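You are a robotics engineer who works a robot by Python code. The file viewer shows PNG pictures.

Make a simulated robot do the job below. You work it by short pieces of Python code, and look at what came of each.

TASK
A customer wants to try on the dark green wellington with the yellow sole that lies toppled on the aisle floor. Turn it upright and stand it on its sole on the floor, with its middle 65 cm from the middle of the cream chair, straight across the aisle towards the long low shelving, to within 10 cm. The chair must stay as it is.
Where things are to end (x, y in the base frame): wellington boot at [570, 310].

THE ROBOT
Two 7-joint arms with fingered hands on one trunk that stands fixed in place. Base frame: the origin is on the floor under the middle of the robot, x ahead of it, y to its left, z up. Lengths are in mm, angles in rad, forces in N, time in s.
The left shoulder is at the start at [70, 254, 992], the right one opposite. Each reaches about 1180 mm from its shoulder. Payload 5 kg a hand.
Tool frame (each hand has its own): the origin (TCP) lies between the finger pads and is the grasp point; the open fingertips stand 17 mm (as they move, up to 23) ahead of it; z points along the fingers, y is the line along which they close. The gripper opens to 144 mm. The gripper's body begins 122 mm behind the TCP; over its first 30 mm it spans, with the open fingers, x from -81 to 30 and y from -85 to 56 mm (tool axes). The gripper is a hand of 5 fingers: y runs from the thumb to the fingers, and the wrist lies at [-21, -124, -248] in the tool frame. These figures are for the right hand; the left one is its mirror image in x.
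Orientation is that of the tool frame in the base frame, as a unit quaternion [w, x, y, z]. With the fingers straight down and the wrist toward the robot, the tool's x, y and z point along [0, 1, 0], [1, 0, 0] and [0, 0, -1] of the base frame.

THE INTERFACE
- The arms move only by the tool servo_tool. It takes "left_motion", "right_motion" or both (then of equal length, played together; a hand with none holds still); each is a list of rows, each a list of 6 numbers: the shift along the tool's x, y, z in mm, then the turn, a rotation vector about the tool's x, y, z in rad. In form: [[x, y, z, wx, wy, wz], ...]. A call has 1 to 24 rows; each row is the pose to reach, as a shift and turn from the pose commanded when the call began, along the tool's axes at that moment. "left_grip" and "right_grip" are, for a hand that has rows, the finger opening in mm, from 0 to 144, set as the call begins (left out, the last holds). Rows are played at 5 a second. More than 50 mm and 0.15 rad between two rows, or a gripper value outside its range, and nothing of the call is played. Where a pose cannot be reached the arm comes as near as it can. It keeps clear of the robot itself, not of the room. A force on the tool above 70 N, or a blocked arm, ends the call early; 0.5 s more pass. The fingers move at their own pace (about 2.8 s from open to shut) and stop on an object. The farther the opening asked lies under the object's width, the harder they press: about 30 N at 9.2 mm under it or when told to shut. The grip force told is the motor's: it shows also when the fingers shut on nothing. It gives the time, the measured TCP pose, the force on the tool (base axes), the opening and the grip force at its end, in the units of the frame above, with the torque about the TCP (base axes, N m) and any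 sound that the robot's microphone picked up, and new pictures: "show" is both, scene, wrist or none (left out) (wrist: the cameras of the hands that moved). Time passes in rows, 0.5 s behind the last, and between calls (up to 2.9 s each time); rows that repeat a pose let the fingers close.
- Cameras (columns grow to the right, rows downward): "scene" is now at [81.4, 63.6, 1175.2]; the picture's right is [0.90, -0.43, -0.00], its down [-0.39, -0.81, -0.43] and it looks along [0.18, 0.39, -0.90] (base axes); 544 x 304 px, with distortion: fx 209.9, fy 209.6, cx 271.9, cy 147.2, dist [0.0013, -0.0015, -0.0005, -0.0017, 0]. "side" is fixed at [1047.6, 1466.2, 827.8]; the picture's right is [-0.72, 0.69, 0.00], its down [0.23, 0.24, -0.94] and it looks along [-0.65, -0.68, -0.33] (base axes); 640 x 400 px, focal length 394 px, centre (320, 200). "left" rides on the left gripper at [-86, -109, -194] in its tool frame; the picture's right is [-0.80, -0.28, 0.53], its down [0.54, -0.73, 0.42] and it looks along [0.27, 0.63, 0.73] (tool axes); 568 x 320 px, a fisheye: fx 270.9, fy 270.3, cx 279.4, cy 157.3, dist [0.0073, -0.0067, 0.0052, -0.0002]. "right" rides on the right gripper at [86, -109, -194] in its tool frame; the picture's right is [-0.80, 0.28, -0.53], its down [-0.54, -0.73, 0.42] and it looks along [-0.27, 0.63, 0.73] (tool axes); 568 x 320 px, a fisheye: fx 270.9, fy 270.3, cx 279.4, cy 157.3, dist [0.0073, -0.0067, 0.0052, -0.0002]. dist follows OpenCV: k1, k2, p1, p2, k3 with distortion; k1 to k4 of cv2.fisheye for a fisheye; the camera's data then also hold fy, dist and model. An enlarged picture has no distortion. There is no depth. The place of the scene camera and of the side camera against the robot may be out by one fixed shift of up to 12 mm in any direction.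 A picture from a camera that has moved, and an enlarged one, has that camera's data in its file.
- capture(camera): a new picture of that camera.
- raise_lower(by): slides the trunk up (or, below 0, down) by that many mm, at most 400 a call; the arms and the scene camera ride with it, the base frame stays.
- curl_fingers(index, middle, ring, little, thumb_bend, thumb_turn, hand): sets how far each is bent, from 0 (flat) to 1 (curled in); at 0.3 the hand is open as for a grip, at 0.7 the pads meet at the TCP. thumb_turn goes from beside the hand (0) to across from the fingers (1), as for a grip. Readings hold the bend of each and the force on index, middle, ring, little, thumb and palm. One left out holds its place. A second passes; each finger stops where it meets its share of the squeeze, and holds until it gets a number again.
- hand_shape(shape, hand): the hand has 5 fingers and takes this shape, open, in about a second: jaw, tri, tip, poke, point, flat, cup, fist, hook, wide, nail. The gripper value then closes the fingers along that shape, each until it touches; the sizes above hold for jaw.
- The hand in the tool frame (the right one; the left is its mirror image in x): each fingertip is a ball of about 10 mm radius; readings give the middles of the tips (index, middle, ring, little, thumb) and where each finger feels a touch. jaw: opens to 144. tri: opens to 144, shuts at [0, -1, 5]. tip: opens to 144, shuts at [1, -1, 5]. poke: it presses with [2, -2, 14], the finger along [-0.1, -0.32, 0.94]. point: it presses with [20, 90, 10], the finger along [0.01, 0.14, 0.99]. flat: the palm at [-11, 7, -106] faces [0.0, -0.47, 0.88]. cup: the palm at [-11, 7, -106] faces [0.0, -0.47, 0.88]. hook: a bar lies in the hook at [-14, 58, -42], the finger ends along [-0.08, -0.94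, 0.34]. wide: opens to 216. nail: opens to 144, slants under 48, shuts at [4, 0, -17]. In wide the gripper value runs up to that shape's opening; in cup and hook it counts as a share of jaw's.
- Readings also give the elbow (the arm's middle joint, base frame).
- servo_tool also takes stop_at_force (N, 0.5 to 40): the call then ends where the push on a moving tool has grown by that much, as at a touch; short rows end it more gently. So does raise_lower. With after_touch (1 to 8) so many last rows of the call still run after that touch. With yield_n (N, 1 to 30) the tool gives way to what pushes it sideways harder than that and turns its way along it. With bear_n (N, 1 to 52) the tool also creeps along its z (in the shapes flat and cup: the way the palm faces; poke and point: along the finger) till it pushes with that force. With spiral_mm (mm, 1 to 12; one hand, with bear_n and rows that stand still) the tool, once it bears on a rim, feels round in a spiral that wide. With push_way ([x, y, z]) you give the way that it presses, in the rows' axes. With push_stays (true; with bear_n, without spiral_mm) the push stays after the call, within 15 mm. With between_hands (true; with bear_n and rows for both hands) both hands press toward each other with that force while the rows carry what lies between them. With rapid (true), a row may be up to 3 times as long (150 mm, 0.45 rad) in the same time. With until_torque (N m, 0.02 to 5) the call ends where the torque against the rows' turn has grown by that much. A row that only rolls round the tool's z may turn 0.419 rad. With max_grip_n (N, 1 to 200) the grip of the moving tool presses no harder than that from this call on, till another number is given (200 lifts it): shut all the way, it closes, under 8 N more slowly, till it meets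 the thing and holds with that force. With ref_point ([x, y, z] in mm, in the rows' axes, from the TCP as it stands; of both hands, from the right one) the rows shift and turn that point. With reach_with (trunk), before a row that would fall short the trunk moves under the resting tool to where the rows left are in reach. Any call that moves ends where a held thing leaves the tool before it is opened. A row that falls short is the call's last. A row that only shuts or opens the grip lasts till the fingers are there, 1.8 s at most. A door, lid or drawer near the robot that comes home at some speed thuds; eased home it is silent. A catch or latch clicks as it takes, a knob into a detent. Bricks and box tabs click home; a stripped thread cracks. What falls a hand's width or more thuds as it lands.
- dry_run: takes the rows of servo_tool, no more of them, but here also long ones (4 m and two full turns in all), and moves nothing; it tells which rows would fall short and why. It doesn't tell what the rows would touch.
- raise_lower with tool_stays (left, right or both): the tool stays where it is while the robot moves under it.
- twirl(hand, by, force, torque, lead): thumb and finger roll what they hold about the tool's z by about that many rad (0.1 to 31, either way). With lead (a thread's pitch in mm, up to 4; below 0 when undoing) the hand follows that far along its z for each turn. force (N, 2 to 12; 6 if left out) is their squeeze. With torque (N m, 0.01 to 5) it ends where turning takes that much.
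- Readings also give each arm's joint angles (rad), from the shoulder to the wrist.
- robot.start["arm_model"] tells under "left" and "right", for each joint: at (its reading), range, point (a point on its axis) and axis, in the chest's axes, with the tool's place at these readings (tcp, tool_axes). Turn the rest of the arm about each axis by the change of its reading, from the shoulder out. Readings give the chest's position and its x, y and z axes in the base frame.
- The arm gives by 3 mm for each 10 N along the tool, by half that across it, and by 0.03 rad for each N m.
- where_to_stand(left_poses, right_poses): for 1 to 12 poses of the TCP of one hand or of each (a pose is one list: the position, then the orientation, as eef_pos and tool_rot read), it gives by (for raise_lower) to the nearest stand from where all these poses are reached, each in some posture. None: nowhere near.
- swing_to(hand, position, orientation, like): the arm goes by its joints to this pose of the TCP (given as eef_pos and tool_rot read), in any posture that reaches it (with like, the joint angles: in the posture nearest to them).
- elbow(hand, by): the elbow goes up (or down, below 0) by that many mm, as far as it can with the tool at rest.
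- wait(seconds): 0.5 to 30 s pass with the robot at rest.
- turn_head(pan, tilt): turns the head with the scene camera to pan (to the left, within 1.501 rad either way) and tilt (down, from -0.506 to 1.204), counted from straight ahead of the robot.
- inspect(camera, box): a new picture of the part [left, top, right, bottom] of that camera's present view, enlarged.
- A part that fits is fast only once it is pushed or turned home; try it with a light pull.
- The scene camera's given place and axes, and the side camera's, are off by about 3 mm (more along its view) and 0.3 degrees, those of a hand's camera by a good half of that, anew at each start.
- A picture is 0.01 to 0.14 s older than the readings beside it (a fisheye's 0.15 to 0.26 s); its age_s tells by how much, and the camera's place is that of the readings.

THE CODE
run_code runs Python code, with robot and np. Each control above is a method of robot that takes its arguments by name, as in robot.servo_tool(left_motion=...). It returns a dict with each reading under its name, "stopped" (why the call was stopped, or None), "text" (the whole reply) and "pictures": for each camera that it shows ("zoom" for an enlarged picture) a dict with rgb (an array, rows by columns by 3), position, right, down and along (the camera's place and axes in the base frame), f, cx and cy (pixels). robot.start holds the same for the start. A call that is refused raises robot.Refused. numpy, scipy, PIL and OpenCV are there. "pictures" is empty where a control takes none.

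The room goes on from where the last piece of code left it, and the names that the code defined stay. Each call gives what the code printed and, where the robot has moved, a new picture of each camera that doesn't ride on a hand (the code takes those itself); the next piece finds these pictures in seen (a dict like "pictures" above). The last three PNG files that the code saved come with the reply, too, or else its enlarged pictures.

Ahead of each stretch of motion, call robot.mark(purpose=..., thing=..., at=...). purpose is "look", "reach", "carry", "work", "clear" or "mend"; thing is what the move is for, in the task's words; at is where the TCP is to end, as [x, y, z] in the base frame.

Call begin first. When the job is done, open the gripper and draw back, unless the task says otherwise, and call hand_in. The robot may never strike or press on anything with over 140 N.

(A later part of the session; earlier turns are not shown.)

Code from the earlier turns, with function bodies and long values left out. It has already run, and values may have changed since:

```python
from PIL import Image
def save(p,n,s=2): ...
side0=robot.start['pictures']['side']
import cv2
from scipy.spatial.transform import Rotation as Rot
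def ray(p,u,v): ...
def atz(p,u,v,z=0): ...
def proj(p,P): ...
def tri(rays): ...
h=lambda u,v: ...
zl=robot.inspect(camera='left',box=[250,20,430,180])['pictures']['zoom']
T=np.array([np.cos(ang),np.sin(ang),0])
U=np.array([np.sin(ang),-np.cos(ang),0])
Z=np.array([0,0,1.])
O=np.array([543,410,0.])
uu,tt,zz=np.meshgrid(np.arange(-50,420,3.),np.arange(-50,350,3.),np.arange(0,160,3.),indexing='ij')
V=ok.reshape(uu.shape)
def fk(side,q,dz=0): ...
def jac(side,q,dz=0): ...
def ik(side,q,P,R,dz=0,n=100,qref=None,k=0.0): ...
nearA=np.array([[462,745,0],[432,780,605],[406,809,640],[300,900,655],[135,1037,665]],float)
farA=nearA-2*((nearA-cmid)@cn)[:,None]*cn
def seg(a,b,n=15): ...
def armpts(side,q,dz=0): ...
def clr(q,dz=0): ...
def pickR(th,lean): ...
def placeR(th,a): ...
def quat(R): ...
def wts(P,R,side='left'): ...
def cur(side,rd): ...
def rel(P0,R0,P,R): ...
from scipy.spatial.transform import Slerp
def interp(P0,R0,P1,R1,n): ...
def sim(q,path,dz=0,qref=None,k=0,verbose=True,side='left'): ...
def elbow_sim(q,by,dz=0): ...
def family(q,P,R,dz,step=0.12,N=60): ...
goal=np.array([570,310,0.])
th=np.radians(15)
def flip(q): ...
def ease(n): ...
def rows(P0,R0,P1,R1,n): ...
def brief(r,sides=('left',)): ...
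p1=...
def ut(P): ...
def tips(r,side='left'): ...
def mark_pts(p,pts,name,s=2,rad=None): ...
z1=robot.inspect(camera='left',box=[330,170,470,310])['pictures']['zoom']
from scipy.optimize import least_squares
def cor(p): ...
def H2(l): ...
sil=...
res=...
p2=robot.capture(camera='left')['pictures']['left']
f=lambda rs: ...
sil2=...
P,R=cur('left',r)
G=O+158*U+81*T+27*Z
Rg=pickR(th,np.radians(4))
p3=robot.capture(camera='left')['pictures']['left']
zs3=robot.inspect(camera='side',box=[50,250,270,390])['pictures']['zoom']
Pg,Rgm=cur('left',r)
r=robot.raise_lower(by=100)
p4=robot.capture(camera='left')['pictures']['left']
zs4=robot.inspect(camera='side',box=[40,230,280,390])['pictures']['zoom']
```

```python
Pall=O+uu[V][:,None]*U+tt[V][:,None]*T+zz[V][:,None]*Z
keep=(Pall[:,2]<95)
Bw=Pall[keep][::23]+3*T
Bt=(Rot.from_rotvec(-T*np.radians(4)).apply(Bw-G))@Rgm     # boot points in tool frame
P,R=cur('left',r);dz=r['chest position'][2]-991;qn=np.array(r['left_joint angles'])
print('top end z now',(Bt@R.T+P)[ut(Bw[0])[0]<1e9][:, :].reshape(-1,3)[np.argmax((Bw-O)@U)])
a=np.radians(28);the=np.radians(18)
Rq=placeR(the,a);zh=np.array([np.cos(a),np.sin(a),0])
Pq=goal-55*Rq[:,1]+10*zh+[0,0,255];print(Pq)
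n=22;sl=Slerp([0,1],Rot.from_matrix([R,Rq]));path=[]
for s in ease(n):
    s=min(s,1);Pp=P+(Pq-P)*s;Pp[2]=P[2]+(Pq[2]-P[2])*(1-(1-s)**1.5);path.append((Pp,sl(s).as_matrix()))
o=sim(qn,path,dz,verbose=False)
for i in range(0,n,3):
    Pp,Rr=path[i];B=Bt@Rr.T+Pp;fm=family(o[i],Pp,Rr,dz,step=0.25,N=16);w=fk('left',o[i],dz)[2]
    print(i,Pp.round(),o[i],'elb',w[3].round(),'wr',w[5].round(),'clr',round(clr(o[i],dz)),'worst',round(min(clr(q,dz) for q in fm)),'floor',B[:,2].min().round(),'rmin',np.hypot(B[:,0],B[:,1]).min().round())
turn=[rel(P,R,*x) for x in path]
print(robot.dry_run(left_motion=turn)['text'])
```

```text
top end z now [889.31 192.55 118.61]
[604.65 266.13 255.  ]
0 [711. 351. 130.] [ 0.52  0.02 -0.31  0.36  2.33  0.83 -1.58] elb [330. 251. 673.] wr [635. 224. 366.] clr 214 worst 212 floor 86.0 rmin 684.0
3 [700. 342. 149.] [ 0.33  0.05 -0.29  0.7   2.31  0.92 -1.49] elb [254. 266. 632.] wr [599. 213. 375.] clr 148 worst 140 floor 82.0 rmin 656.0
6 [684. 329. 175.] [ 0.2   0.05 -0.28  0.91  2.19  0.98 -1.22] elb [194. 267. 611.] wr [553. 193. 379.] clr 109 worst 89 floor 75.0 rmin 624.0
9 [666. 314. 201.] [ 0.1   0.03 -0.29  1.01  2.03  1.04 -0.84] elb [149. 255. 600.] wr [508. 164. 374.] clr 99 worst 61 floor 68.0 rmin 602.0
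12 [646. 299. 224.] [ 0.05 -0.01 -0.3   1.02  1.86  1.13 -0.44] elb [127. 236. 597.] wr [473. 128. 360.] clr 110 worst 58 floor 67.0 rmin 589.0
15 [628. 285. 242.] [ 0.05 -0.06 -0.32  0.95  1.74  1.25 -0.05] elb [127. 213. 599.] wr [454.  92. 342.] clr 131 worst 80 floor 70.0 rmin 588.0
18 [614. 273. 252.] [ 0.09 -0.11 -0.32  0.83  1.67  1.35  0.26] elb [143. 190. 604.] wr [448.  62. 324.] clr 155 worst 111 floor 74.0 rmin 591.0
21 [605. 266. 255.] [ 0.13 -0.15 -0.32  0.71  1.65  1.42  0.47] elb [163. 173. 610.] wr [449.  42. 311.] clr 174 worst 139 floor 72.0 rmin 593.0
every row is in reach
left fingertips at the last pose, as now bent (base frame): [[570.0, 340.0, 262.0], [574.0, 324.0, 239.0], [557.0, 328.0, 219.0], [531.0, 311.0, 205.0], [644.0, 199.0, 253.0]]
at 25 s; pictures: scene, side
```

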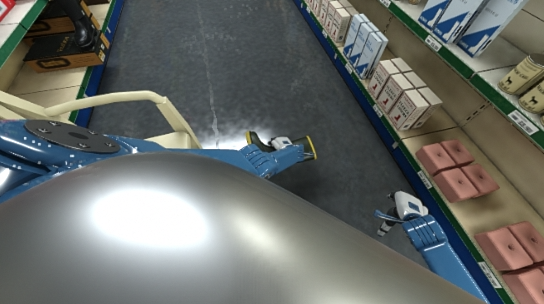

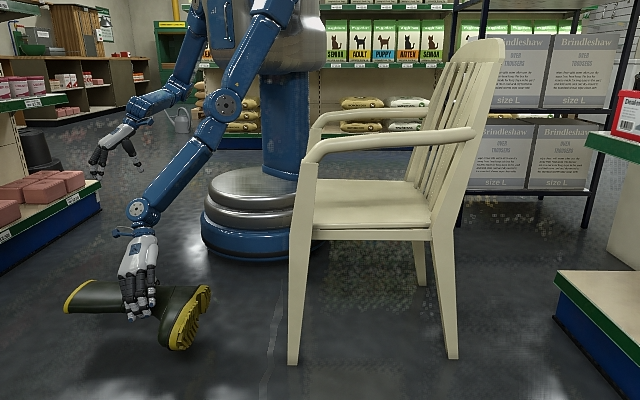

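```python
robot.mark(purpose='carry',thing='wellington boot',at=[605,266,180])
r=robot.servo_tool(left_motion=turn);brief(r)
p5=robot.capture(camera='left')['pictures']['left'];save(p5,'l.png')
zs5=robot.inspect(camera='side',box=[40,140,300,340])['pictures']['zoom'];save(zs5,'zs5.png',2)
pr5=robot.capture(camera='right')['pictures']['right'];save(pr5,'r.png')
```

```text
t 31.3 stopped None chest [5.0, -0.8, 1060.0] travel [-159.0, 781.0]
  left eef_pos [602.6, 265.4, 254.5]
  left tool_rot [0.572, -0.192, 0.784, 0.146]
  left ft_force [-0.2, -0.3, -11.4]
  left moment [-0.22, -0.2, -0.02]
  left finger_gap 130.0
  left finger_force 29.7
  left finger forces [24.7, 6.6, 1.8, 0.1, 31.3, 0.0]
  left joint angles [0.169, -0.047, -0.623, 0.738, 1.934, 1.546, 0.489]
  left elbow [177.5, 212.7, 604.1]
  left_touch [[-11.0, 65.5, -13.1], [16.7, 59.1, 0.3], [44.1, 68.7, 2.1], None, [-1.2, -67.3, -6.3]]
  left joints allow a turn about the tool's z of [0.349, -1.92]
at 31 s; pictures: scene, side, l.png, zs5.png, r.png
```

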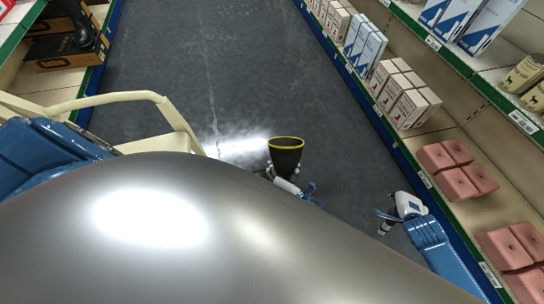

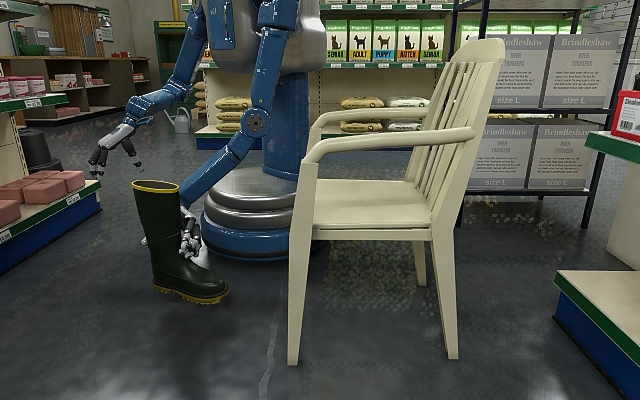

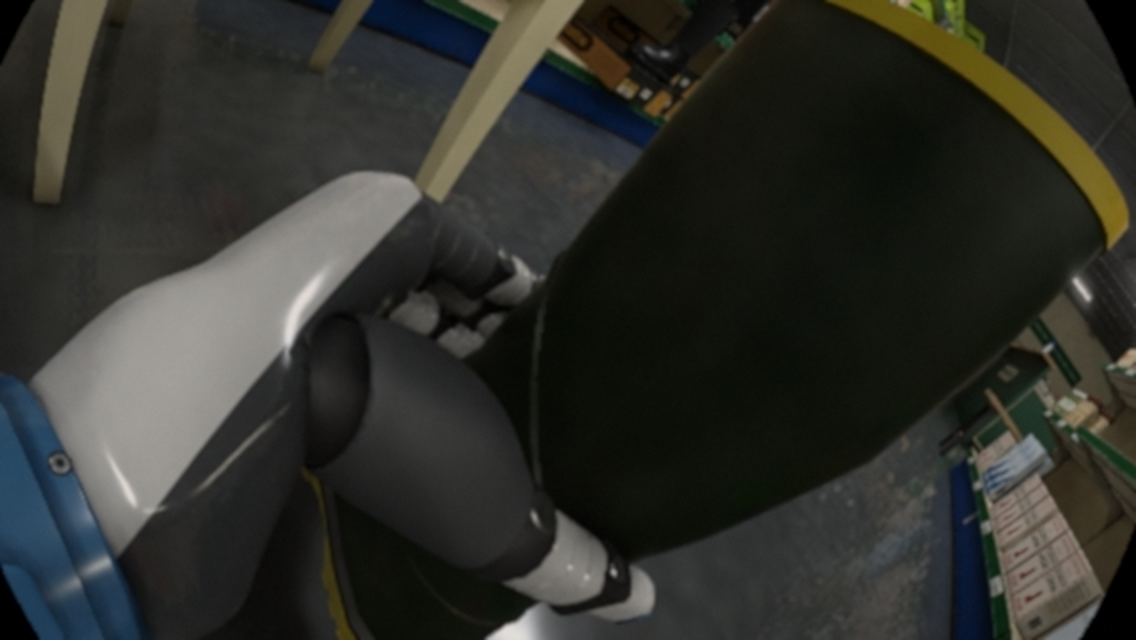

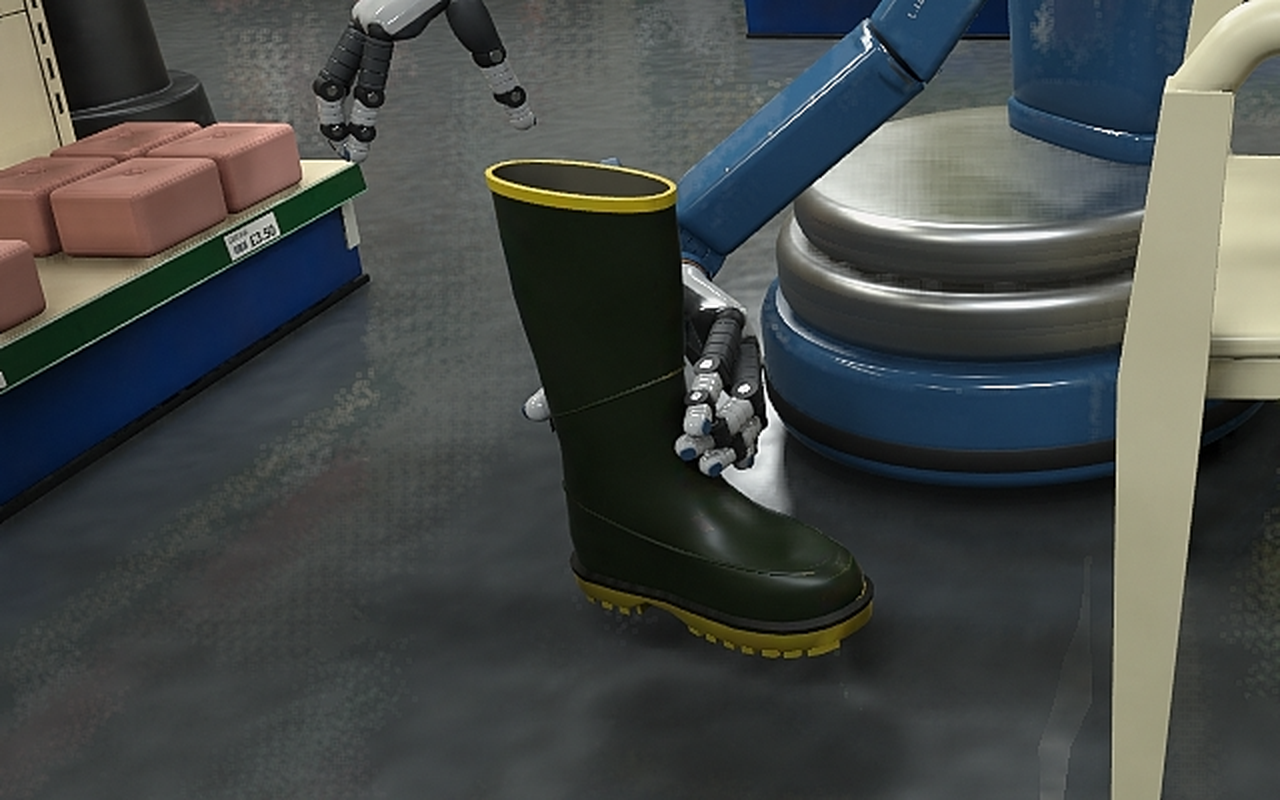

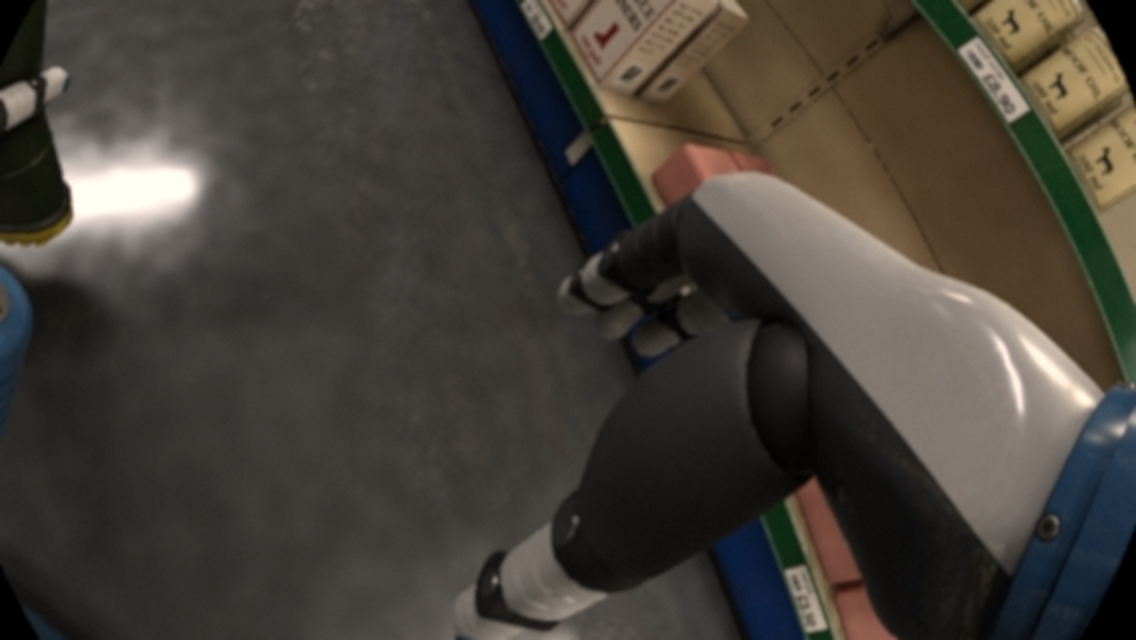

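```python
zA=robot.inspect(camera='scene',box=[245,125,335,195])['pictures']['zoom'];save(zA,'zA.png',2)
zB=robot.inspect(camera='right',box=[0,40,90,130])['pictures']['zoom'];save(zB,'zB.png',2)
zC=robot.inspect(camera='side',box=[135,250,245,318])['pictures']['zoom'];save(zC,'zC.png',2)
```

```text
at 31 s; pictures: zA.png, zB.png, zC.png
```

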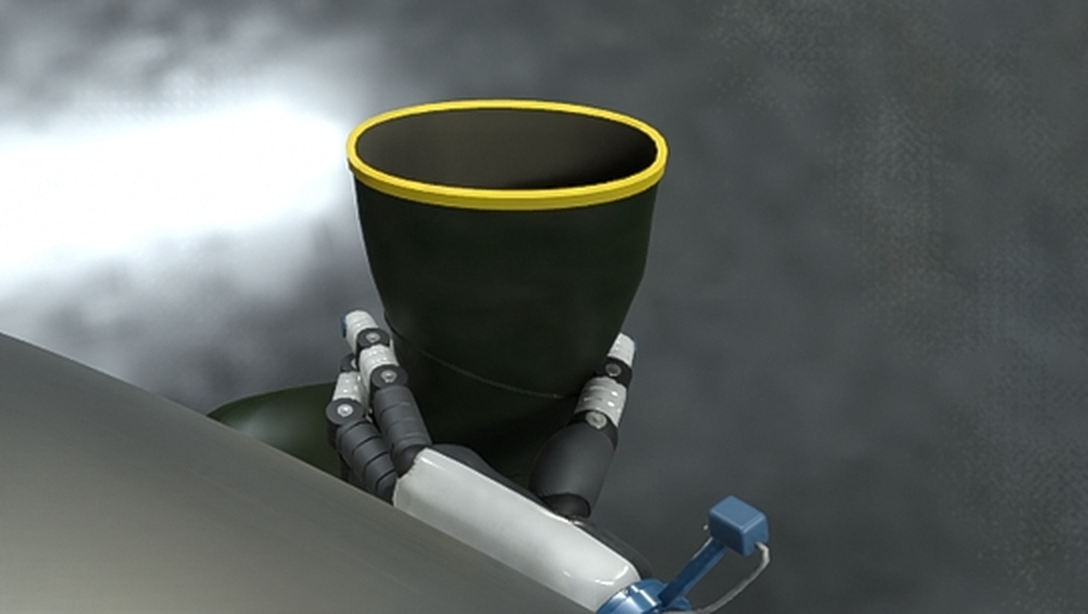

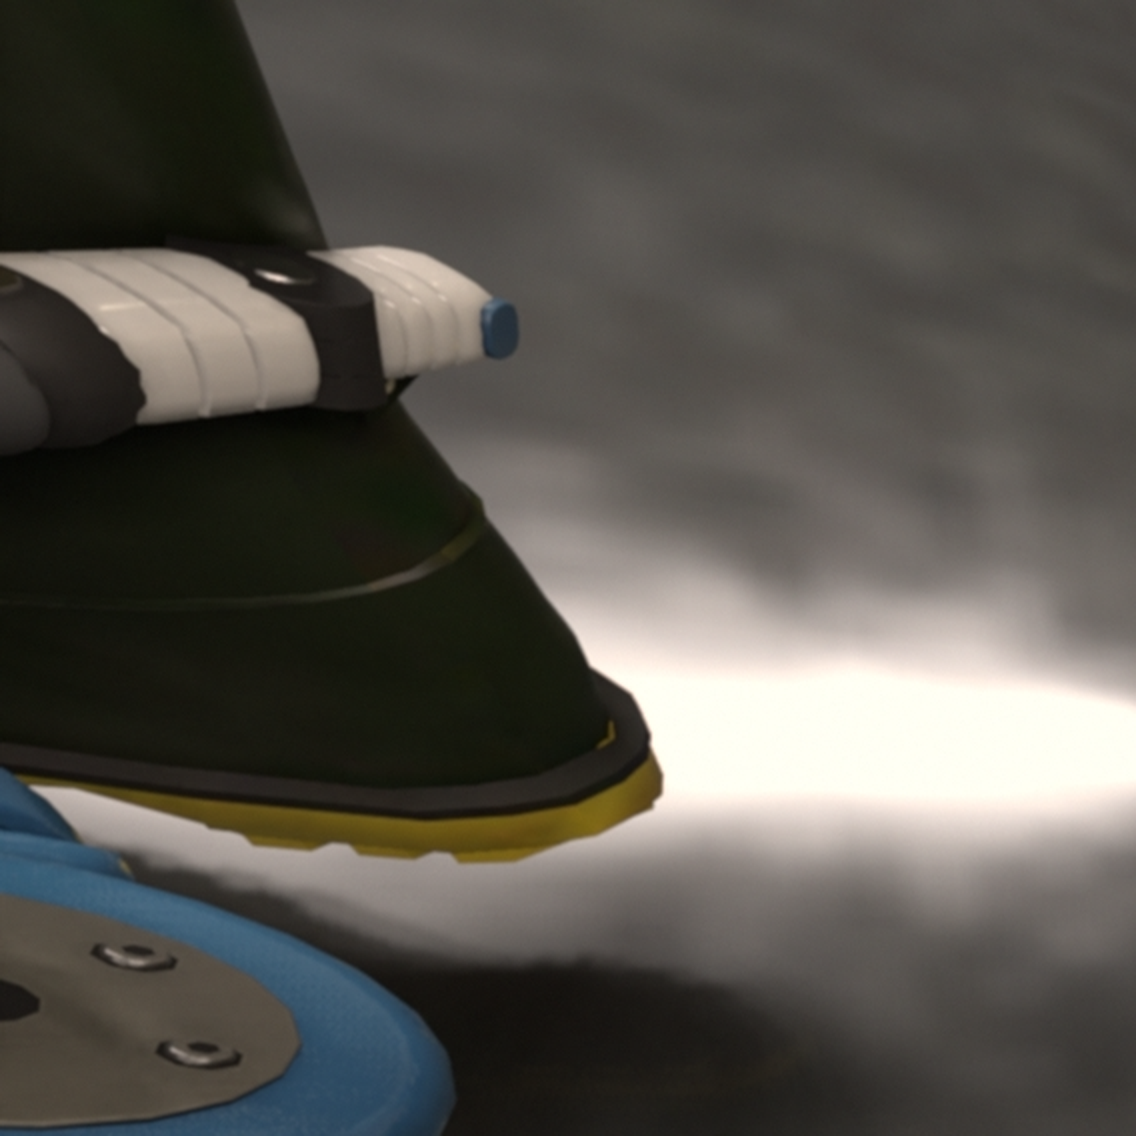

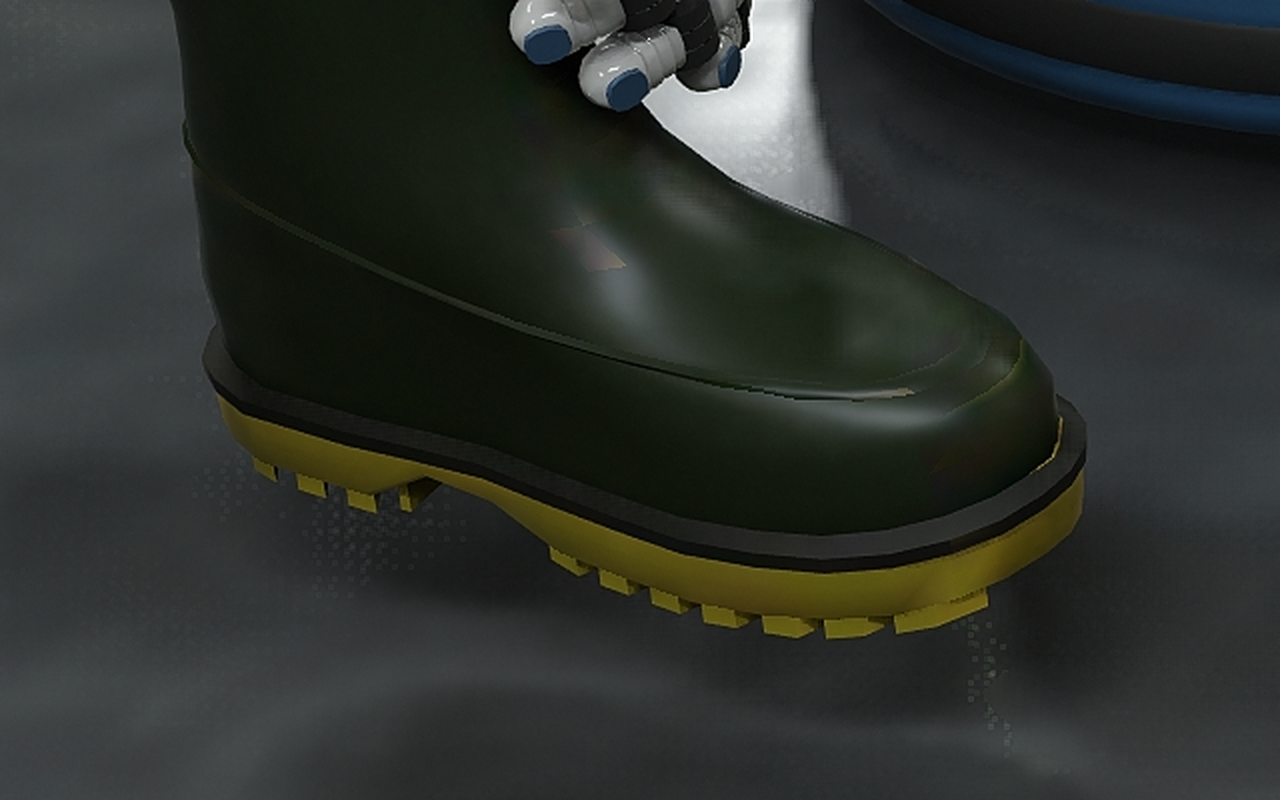

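```python
P,R=cur('left',r)
yv=np.array([-np.sin(a),np.cos(a),0])
def loc(X): return np.array([(X-P)@zh,(X-P)@yv,X[2]])
g=lambda rs:[loc(x) if i==0 else x for i,x in enumerate(tri(rs))]
print('tool pitch',np.degrees(np.arcsin(-R[2,2])),'roll',np.degrees(np.arcsin(R[2,1])))
print('rim centre',g([ray(cor(zA),*h(507,146)),ray(cor(zs5),*h(581,180))]))
print('rim back',g([ray(cor(zA),*h(666,150)),ray(cor(zs5),*h(488,171)),ray(p5,*h(1128,215))]))
print('rim front',g([ray(cor(zA),*h(348,148)),ray(cor(zs5),*h(676,187))]))
print('seam spot',g([ray(cor(zA),*h(556,396)),ray(p5,*h(533,445))]))
print('tag',g([ray(zB,*h(402,385)),ray(cor(zs5),*h(552,425))]))
print('heel mark',g([ray(zB,*h(611,735)),ray(cor(zC),*h(222,335))]))
print('seam back low',g([ray(zB,*h(478,525)),ray(cor(zC),*h(186,130))]))
for lat in (-30,-20,-10,0):
    o_,d_=ray(cor(zC),*h(1058,432)); s_=(lat-(o_-P)@zh)/(d_@zh); print('toe mark',loc(o_+s_*d_))
# in-hand change since the grasp, from the hand camera
for n,pp,uvs in (('grasp',p3,[(1128,212),(1103,251),(833,0)]),('now',p5,[(1128,217),(1108,251),(826,0)])): print(n,uvs)
ov=Bt@R.T+P
mark_pts(cor(zs5),ov[::3],'ov.png',2)
b=cv2.addWeighted(p3['rgb'],0.5,p5['rgb'],0.9,0);Image.fromarray(cv2.resize(b,None,fx=2,fy=2,interpolation=cv2.INTER_CUBIC)).save('blend.png')
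```

```text
tool pitch 17.6387175907094 roll 0.531701831430189
rim centre [array([  2.36,   0.83, 458.71]), [2.9, 2.9]]
rim back [array([  5.75, -81.42, 460.32]), [4.6, 5.8, 2.6]]
rim front [array([ -4.63,  82.87, 459.34]), [2.4, 2.4]]
seam spot [array([-56.8 , -35.57, 288.81]), [0.1, 0.1]]
tag [array([ -3.91, -70.88, 235.13]), [3.1, 3.1]]
heel mark [array([ -9.44, -71.11, 108.56]), [3.5, 3.5]]
seam back low [array([  0.68, -64.03, 183.44]), [2.6, 2.6]]
toe mark [-30.   198.47 114.9 ]
toe mark [-20.   205.13 122.03]
toe mark [-10.   211.8  129.16]
toe mark [  0.   218.46 136.29]
grasp [(1128, 212), (1103, 251), (833, 0)]
now [(1128, 217), (1108, 251), (826, 0)]
at 31 s; pictures: ov.png, blend.png
```

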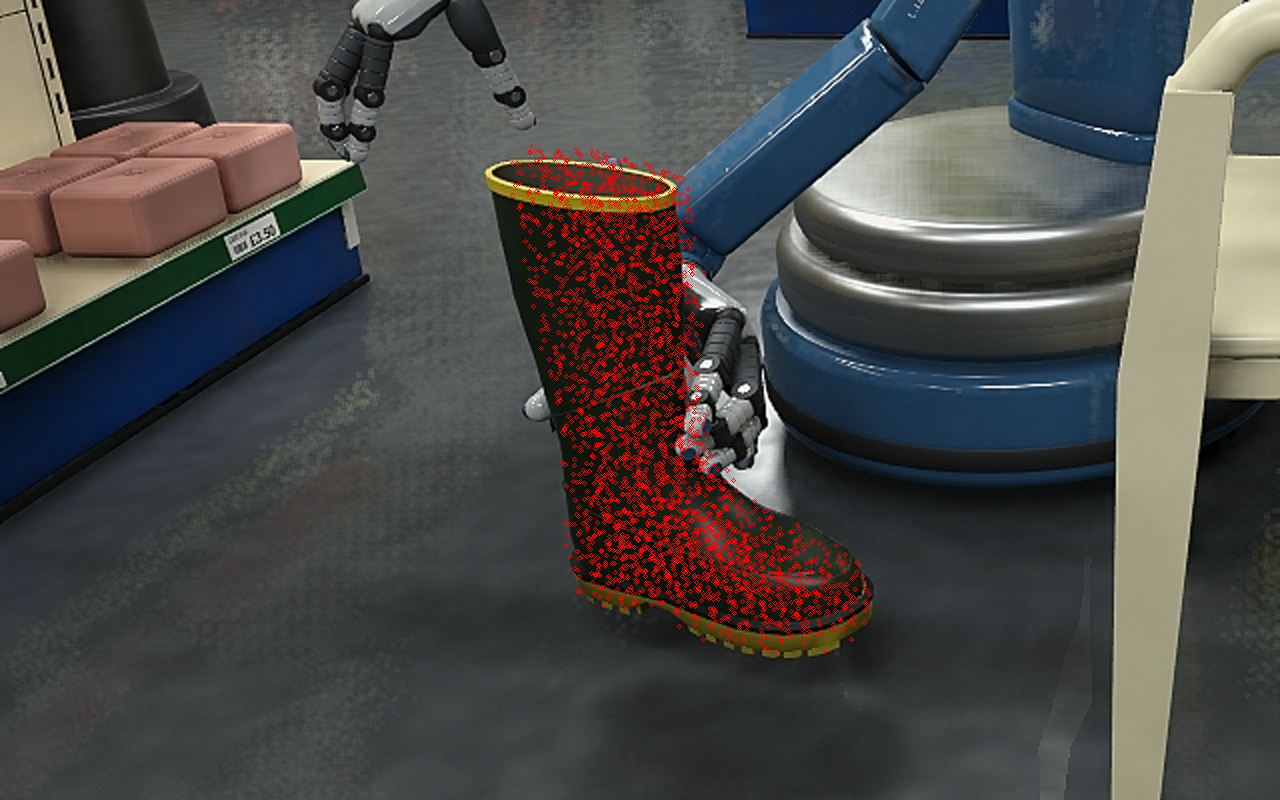

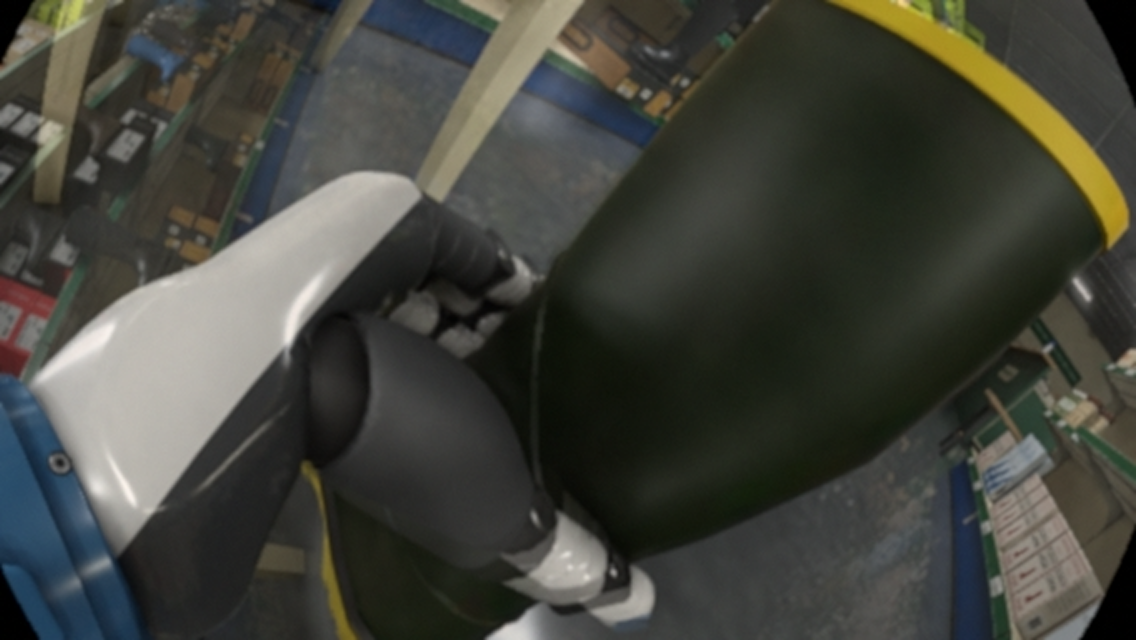

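```python
robot.mark(purpose='carry',thing='wellington boot',at=[603,265,177])
r=robot.raise_lower(by=-60);brief(r)
P,R=cur('left',r)
Rf=placeR(np.radians(14.7),a)
sl=Slerp([0,1],Rot.from_matrix([R,Rf]))
drops=[2,5,8]+[10+1.5*i for i in range(11)]
down=[rel(P,R,P-[0,0,d_],sl(min(1,(i+1)/3)).as_matrix()) for i,d_ in enumerate(drops)]
d=robot.dry_run(left_motion=down);print(d['text'])
if 'every row is in reach' in d['text']:
    r=robot.servo_tool(left_motion=down,stop_at_force=7);brief(r)
zs6=robot.inspect(camera='side',box=[60,170,300,350])['pictures']['zoom'];save(zs6,'zs6.png',2)
```

```text
t 32.6 stopped None chest [3.3, -0.9, 1001.7] travel [-99.0, 841.0]
  left eef_pos [603.5, 264.4, 195.0]
  left tool_rot [0.571, -0.193, 0.785, 0.146]
  left ft_force [-0.7, -0.6, -10.7]
  left moment [-0.22, -0.26, -0.01]
  left finger_gap 130.0
  left finger_force 30.4
  left finger forces [24.5, 6.7, 2.0, 0.0, 31.9, 0.1]
  left joint angles [0.171, -0.047, -0.623, 0.738, 1.937, 1.545, 0.487]
  left elbow [173.2, 213.1, 545.5]
  left_touch [[-9.9, 64.8, -13.8], [15.2, 60.3, 1.1], [44.5, 69.5, 1.7], None, [-0.2, -66.8, -7.5]]
every row is in reach
left fingertips at the last pose, as now bent (base frame): [[571.0, 339.0, 176.0], [574.0, 323.0, 153.0], [560.0, 327.0, 132.0], [528.0, 316.0, 118.0], [643.0, 199.0, 168.0]]
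t 34.6 stopped stopped in row 8 (left hand): the force on the tool changed by as much as was asked; the commanded pose now lies on the row's line, as far along as the tool got chest [3.5, -0.7, 1002.9] travel [-100.0, 840.0]
  left eef_pos [604.1, 265.0, 185.5]
  left tool_rot [0.592, -0.189, 0.769, 0.149]
  left ft_force [0.9, -1.5, -6.9]
  left moment [-0.06, -0.19, 0.03]
  left finger_gap 130.0
  left finger_force 30.0
  left finger forces [23.8, 6.9, 3.1, 0.0, 31.7, 0.0]
  left joint angles [0.264, -0.061, -0.792, 0.541, 2.07, 1.576, 0.656]
  left elbow [215.4, 196.9, 559.4]
  left_touch [[-10.6, 64.5, -13.3], [16.4, 60.1, 0.4], [43.9, 69.8, 2.6], None, [0.2, -66.8, -6.4]]
  left joints allow a turn about the tool's z of [0.0, -3.142]
  stopped in row 8 (left hand) the force on the tool changed by as much as was asked; the commanded pose now lies on the row's line, as far along as the tool got
at 35 s; pictures: scene, side, zs6.png
```

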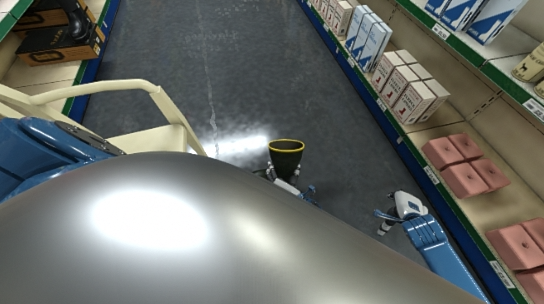

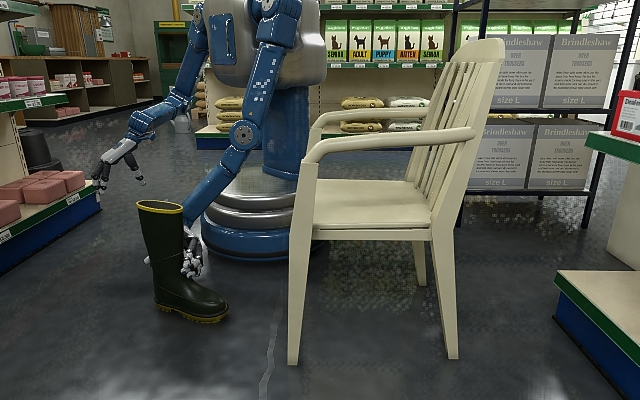

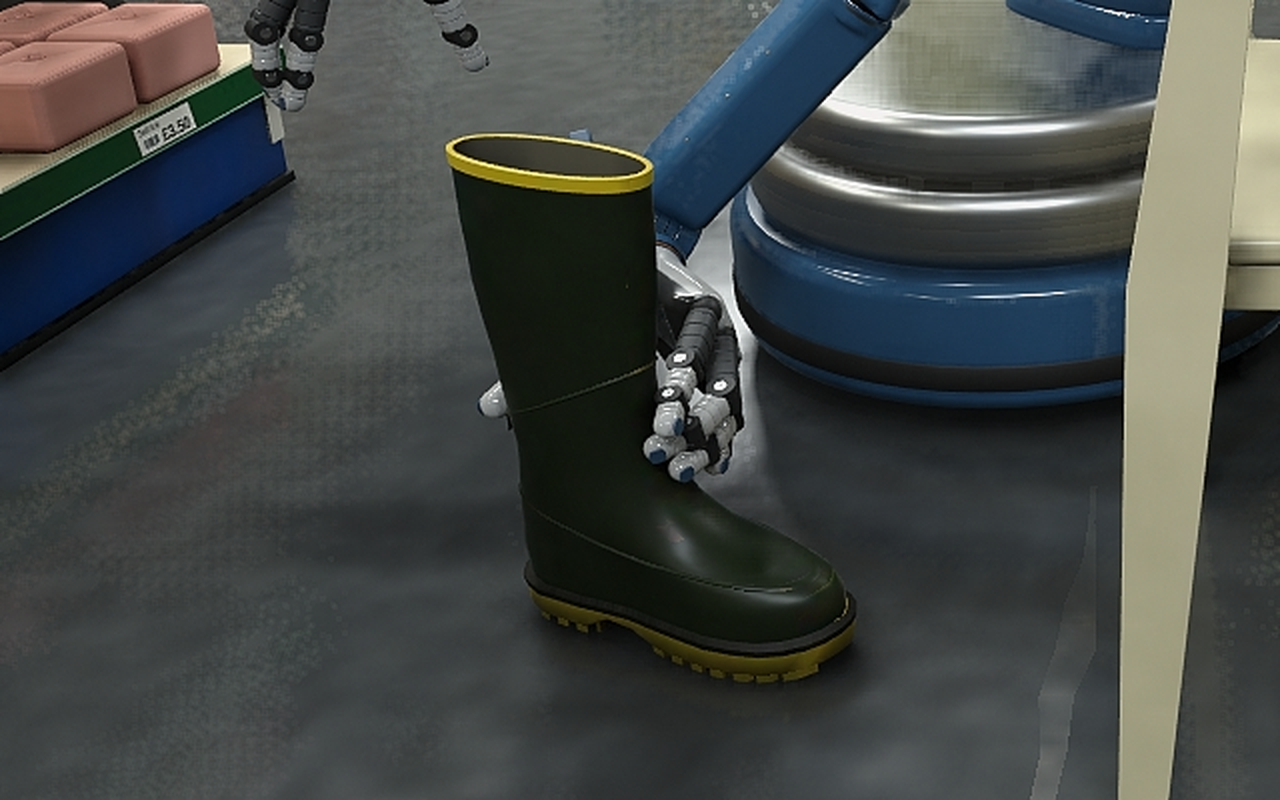

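```python
P,R=cur('left',r)
end=P+np.array([-100,-90,85.])
robot.mark(purpose='clear',thing='wellington boot',at=[float(v) for v in end.round()])
r=robot.servo_tool(left_motion=[rel(P,R,P-[0,0,1.0],R)]*6,left_grip=205);brief(r)
P,R=cur('left',r);dz=r['chest position'][2]-991;qn=np.array(r['left_joint angles'])
c1=P-80*R[:,2]
path=[((1-s)**2*P+2*s*(1-s)*c1+s*s*end,R) for s in ease(8)]
o=sim(qn,path,dz)
back=[rel(P,R,*x) for x in path]
print(robot.dry_run(left_motion=back)['text'])
Bs=(Rot.from_rotvec(T*0).apply(Bw-G))@Rgm@R.T+P
for Pp,_ in path:
    tp=np.array(r['left_fingertips'])@R.T+Pp
    print((np.linalg.norm(tp[:,None]-Bs[None],axis=2).min(1)-10).round())
zs7=robot.inspect(camera='side',box=[60,170,300,350])['pictures']['zoom'];save(zs7,'zs7.png',2)
```

```text
t 36.3 stopped None chest [3.0, -0.8, 1002.4] travel [-100.0, 840.0]
  left eef_pos [603.0, 264.7, 183.9]
  left tool_rot [0.593, -0.193, 0.768, 0.147]
  left ft_force [-0.8, 0.5, 0.1]
  left moment [0.01, 0.02, 0.0]
  left finger_gap 191.7
  left finger_force 0.1
  left finger forces [0.0, 0.0, 0.0, 0.0, 0.1, 0.0]
  left joint angles [0.269, -0.056, -0.819, 0.538, 2.1, 1.578, 0.668]
  left elbow [217.2, 203.9, 559.1]
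  left_mean force [0.4, -1.76, -1.16]
  right_mean force [0.05, -0.07, -0.2]
  left joints allow a turn about the tool's z of [0.0, -3.142]
0 [593. 259. 187.] [ 0.25 -0.05 -0.82  0.58  2.1   1.6   0.65] elb [207. 204. 557.] wr [435.  34. 230.] clr 149 e 0 0.0
1 [578. 250. 193.] [ 0.21 -0.03 -0.83  0.67  2.09  1.64  0.62] elb [188. 213. 551.] wr [420.  25. 236.] clr 136 e 0 0.0
2 [561. 238. 203.] [ 0.16 -0.01 -0.84  0.76  2.08  1.68  0.58] elb [168. 221. 545.] wr [403.  13. 246.] clr 125 e 0 0.0
3 [544. 224. 216.] [ 0.12  0.   -0.85  0.86  2.07  1.73  0.54] elb [149. 227. 541.] wr [386.  -1. 258.] clr 116 e 0 0.0
4 [529. 209. 231.] [ 0.09  0.01 -0.86  0.94  2.05  1.78  0.5 ] elb [133. 231. 538.] wr [371. -16. 274.] clr 109 e 0 0.0
5 [517. 195. 247.] [ 0.06  0.02 -0.88  1.02  2.04  1.82  0.47] elb [120. 234. 537.] wr [359. -30. 289.] clr 105 e 0 0.0
6 [509. 183. 261.] [ 0.04  0.02 -0.89  1.07  2.03  1.85  0.43] elb [112. 235. 536.] wr [351. -42. 303.] clr 103 e 0 0.0
7 [504. 175. 270.] [ 0.03  0.02 -0.9   1.11  2.02  1.87  0.41] elb [107. 235. 535.] wr [346. -50. 313.] clr 103 e 0 0.0
left hand would fall short: row 5, 6, 7, 8 (row 5: the arm would meet the robot's body; short by 24.0 mm and 0.0 rad; no clear posture reaches the last pose from here; it does with the tool turned by [-0.122, 0.14, -0.175] rad about the base axes; with reach_with the robot looks for a place from which the rows are in reach)
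left fingertips at the last pose, as now bent (base frame): [[433.0, 267.0, 284.0], [436.0, 263.0, 258.0], [422.0, 259.0, 238.0], [391.0, 240.0, 220.0], [543.0, 67.0, 275.0]]
[39. 31. 33. 38. 32.]
[42. 40. 43. 49. 35.]
[49. 47. 55. 64. 47.]
[53. 54. 64. 79. 64.]
[57. 56. 69. 94. 85.]
[ 63.  63.  76. 104. 103.]
[ 72.  69.  83. 113. 117.]
[ 76.  74.  89. 119. 126.]
at 36 s; pictures: scene, side, zs7.png
```

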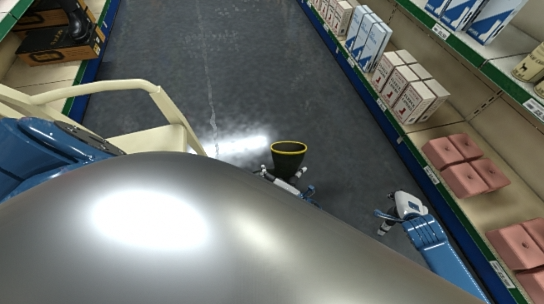

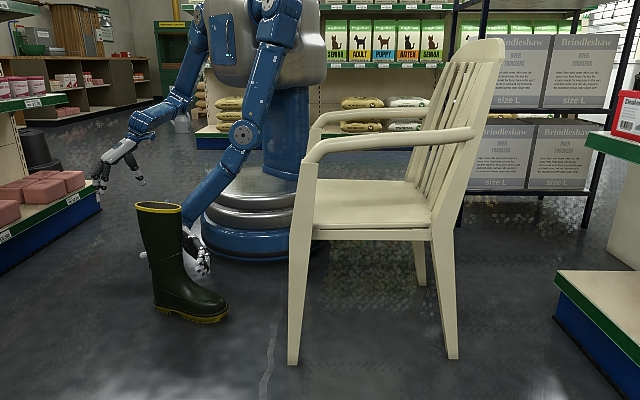

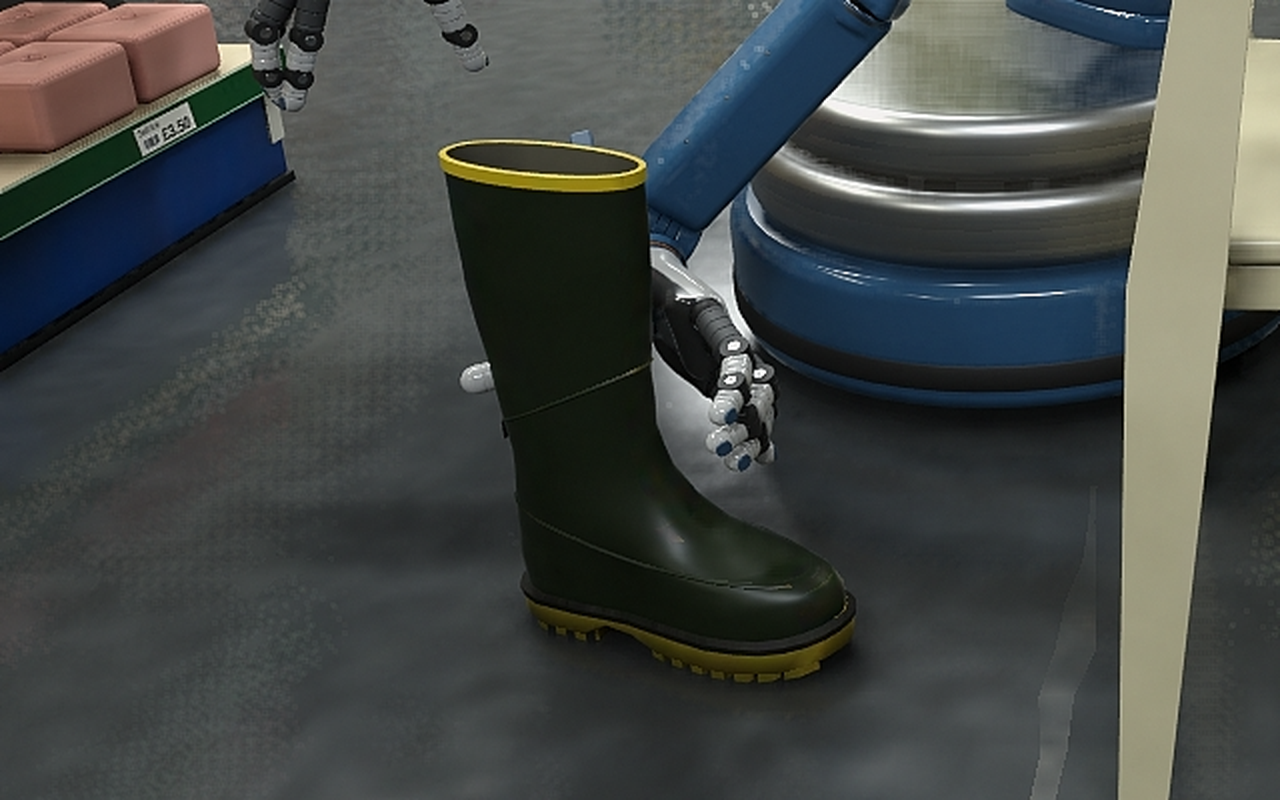

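```python
end=P-66*R[:,2]+np.array([0,-4,14.])
back=rows(P,R,end,R,5)
d=robot.dry_run(left_motion=back);print(end,d['text'])
hp=np.vstack([np.array(r['left_fingertips']),[[-10,70,-80],[60,60,-90],[0,-70,-70],[0,0,-106],[-86,-109,-194]]])
gaps=[(np.linalg.norm((hp@R.T+end+[0,0,z])[:,None]-Bs[None],axis=2).min(1)-12).min().round() for z in range(0,301,30)];print(gaps)
if 'every row is in reach' in d['text'] and min(gaps)>25:
    robot.mark(purpose='clear',thing='wellington boot',at=[float(v) for v in (end+[0,0,280]).round()])
    r=robot.servo_tool(left_motion=back);brief(r)
    if r['stopped'] is None:
        r=robot.raise_lower(by=280);brief(r)
```

```text
[546.65 230.7  214.65] every row is in reach
left fingertips at the last pose, as now bent (base frame): [[476.0, 323.0, 228.0], [479.0, 319.0, 202.0], [464.0, 314.0, 182.0], [433.0, 295.0, 165.0], [585.0, 123.0, 219.0]]
[np.float64(52.0), np.float64(47.0), np.float64(45.0), np.float64(39.0), np.float64(38.0), np.float64(37.0), np.float64(42.0), np.float64(53.0), np.float64(68.0), np.float64(83.0), np.float64(103.0)]
t 39.0 stopped None chest [3.0, -1.0, 1001.9] travel [-100.0, 840.0]
  left eef_pos [546.8, 231.0, 213.3]
  left tool_rot [0.592, -0.192, 0.769, 0.146]
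  left ft_force [0.1, -0.5, 0.3]
  left moment [0.0, 0.0, 0.01]
  left finger_gap 205.6
  left finger_force 0.1
  left finger forces [0.1, 0.0, 0.0, 0.0, 0.0, 0.0]
  left joint angles [0.257, 0.096, -1.218, 0.873, 2.45, 1.855, 0.654]
  left elbow [202.6, 267.0, 553.7]
  left joints allow a turn about the tool's z of [0.0, -2.618]
t 42.9 stopped None chest [3.9, -1.6, 1281.4] travel [-380.0, 560.0]
  left eef_pos [546.0, 230.8, 493.6]
  left tool_rot [0.592, -0.192, 0.769, 0.146]
  left ft_force [-0.1, 0.9, 0.8]
  left moment [-0.02, -0.01, 0.0]
  left finger_gap 205.6
  left finger_force 0.1
  left finger forces [0.1, 0.0, 0.1, 0.0, 0.0, 0.0]
  left joint angles [0.262, 0.099, -1.236, 0.876, 2.466, 1.864, 0.66]
  left elbow [201.4, 267.1, 830.2]
at 43 s; pictures: scene, side
```

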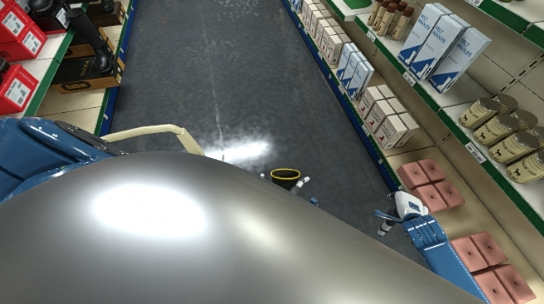

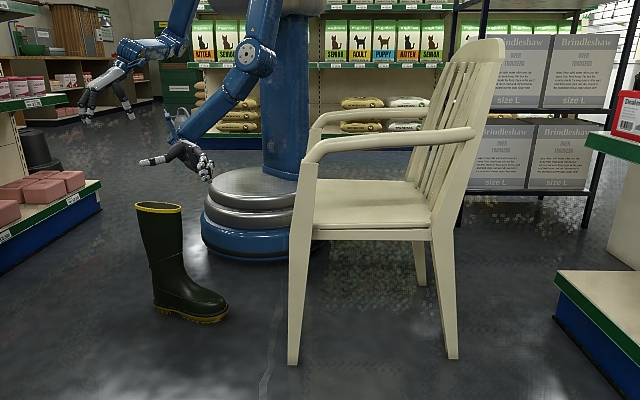

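```python
zE=robot.inspect(camera='side',box=[60,170,300,350])['pictures']['zoom'];save(zE,'zE.png',2)
zF=robot.inspect(camera='scene',box=[255,150,335,205])['pictures']['zoom']
hm=atz(cor(zE),*h(527,572),z=40);tm=atz(cor(zE),*h(846,600),z=45)
print('heel',hm,'toe',tm,'middle',(hm+tm)/2,'off goal',np.linalg.norm(((hm+tm)/2-goal)[:2]))
ch=(nearA[0]+farA[0]+np.array([110,1050,0])+np.array([-174,762,0]))/4
print('chair middle',ch,'distance',np.linalg.norm(((hm+tm)/2-ch)[:2]))
A=cv2.cvtColor(side0['rgb'],cv2.COLOR_RGB2GRAY).astype(np.float32);B=cv2.cvtColor(seen['side']['rgb'],cv2.COLOR_RGB2GRAY).astype(np.float32)
for n_,(x0,y0,x1,y1) in dict(frontleg=(275,300,315,375),backleg=(430,300,470,370),back=(440,30,515,130)).items():
    print(n_,cv2.phaseCorrelate(A[y0:y1,x0:x1].copy(),B[y0:y1,x0:x1].copy()))
```

```text
heel [644.67 211.1   40.  ] toe [486.58 424.57  45.  ] middle [565.62 317.83  42.5 ] off goal 8.973563568283149
chair middle [128.95 737.73   0.  ] distance 605.8012670574135
frontleg ((-0.012893558046116027, 0.43817455208301936), 0.9547138935724894)
backleg ((0.07697795777931304, -0.011009831155085692), 0.9298042502668169)
back ((0.49177492743145734, 0.05568167892877085), 0.974507392279307)
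at 43 s; pictures: zE.png
```

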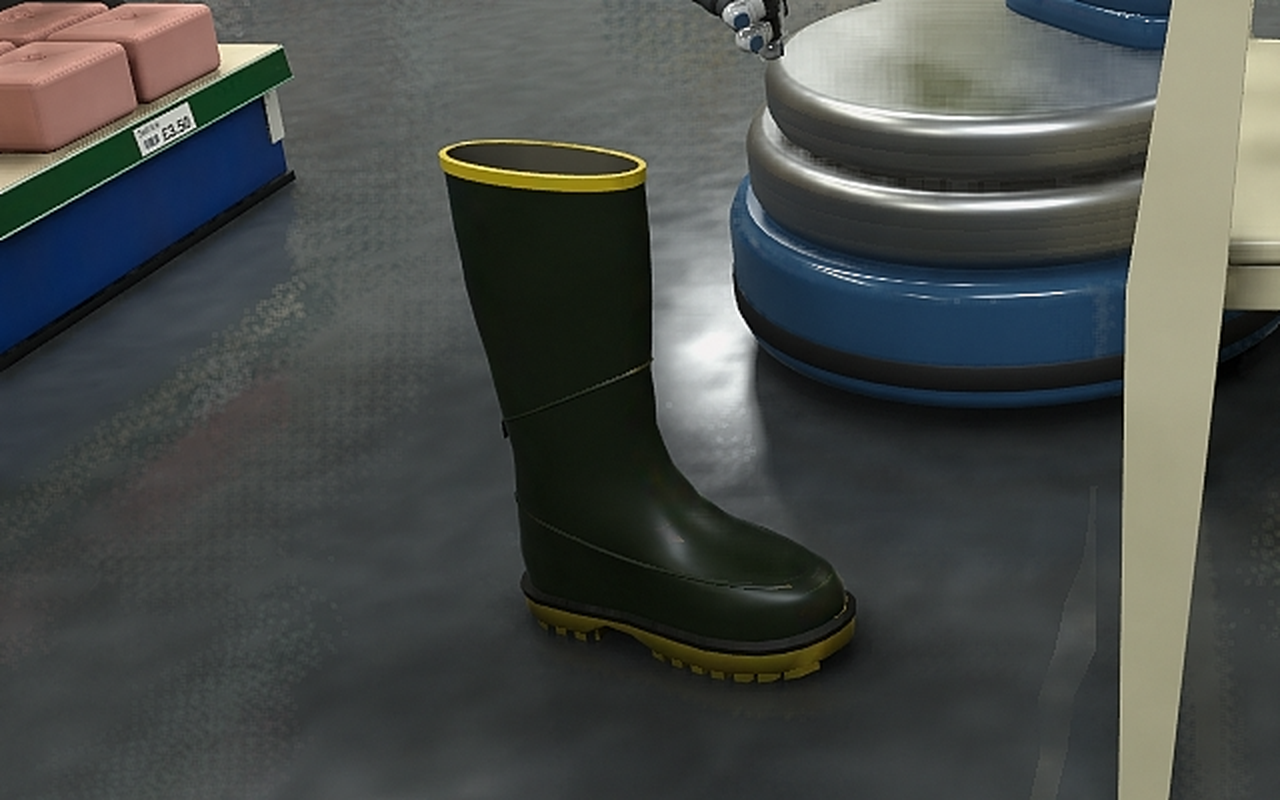

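Request:
hand_in()

```text
Handed in.
```

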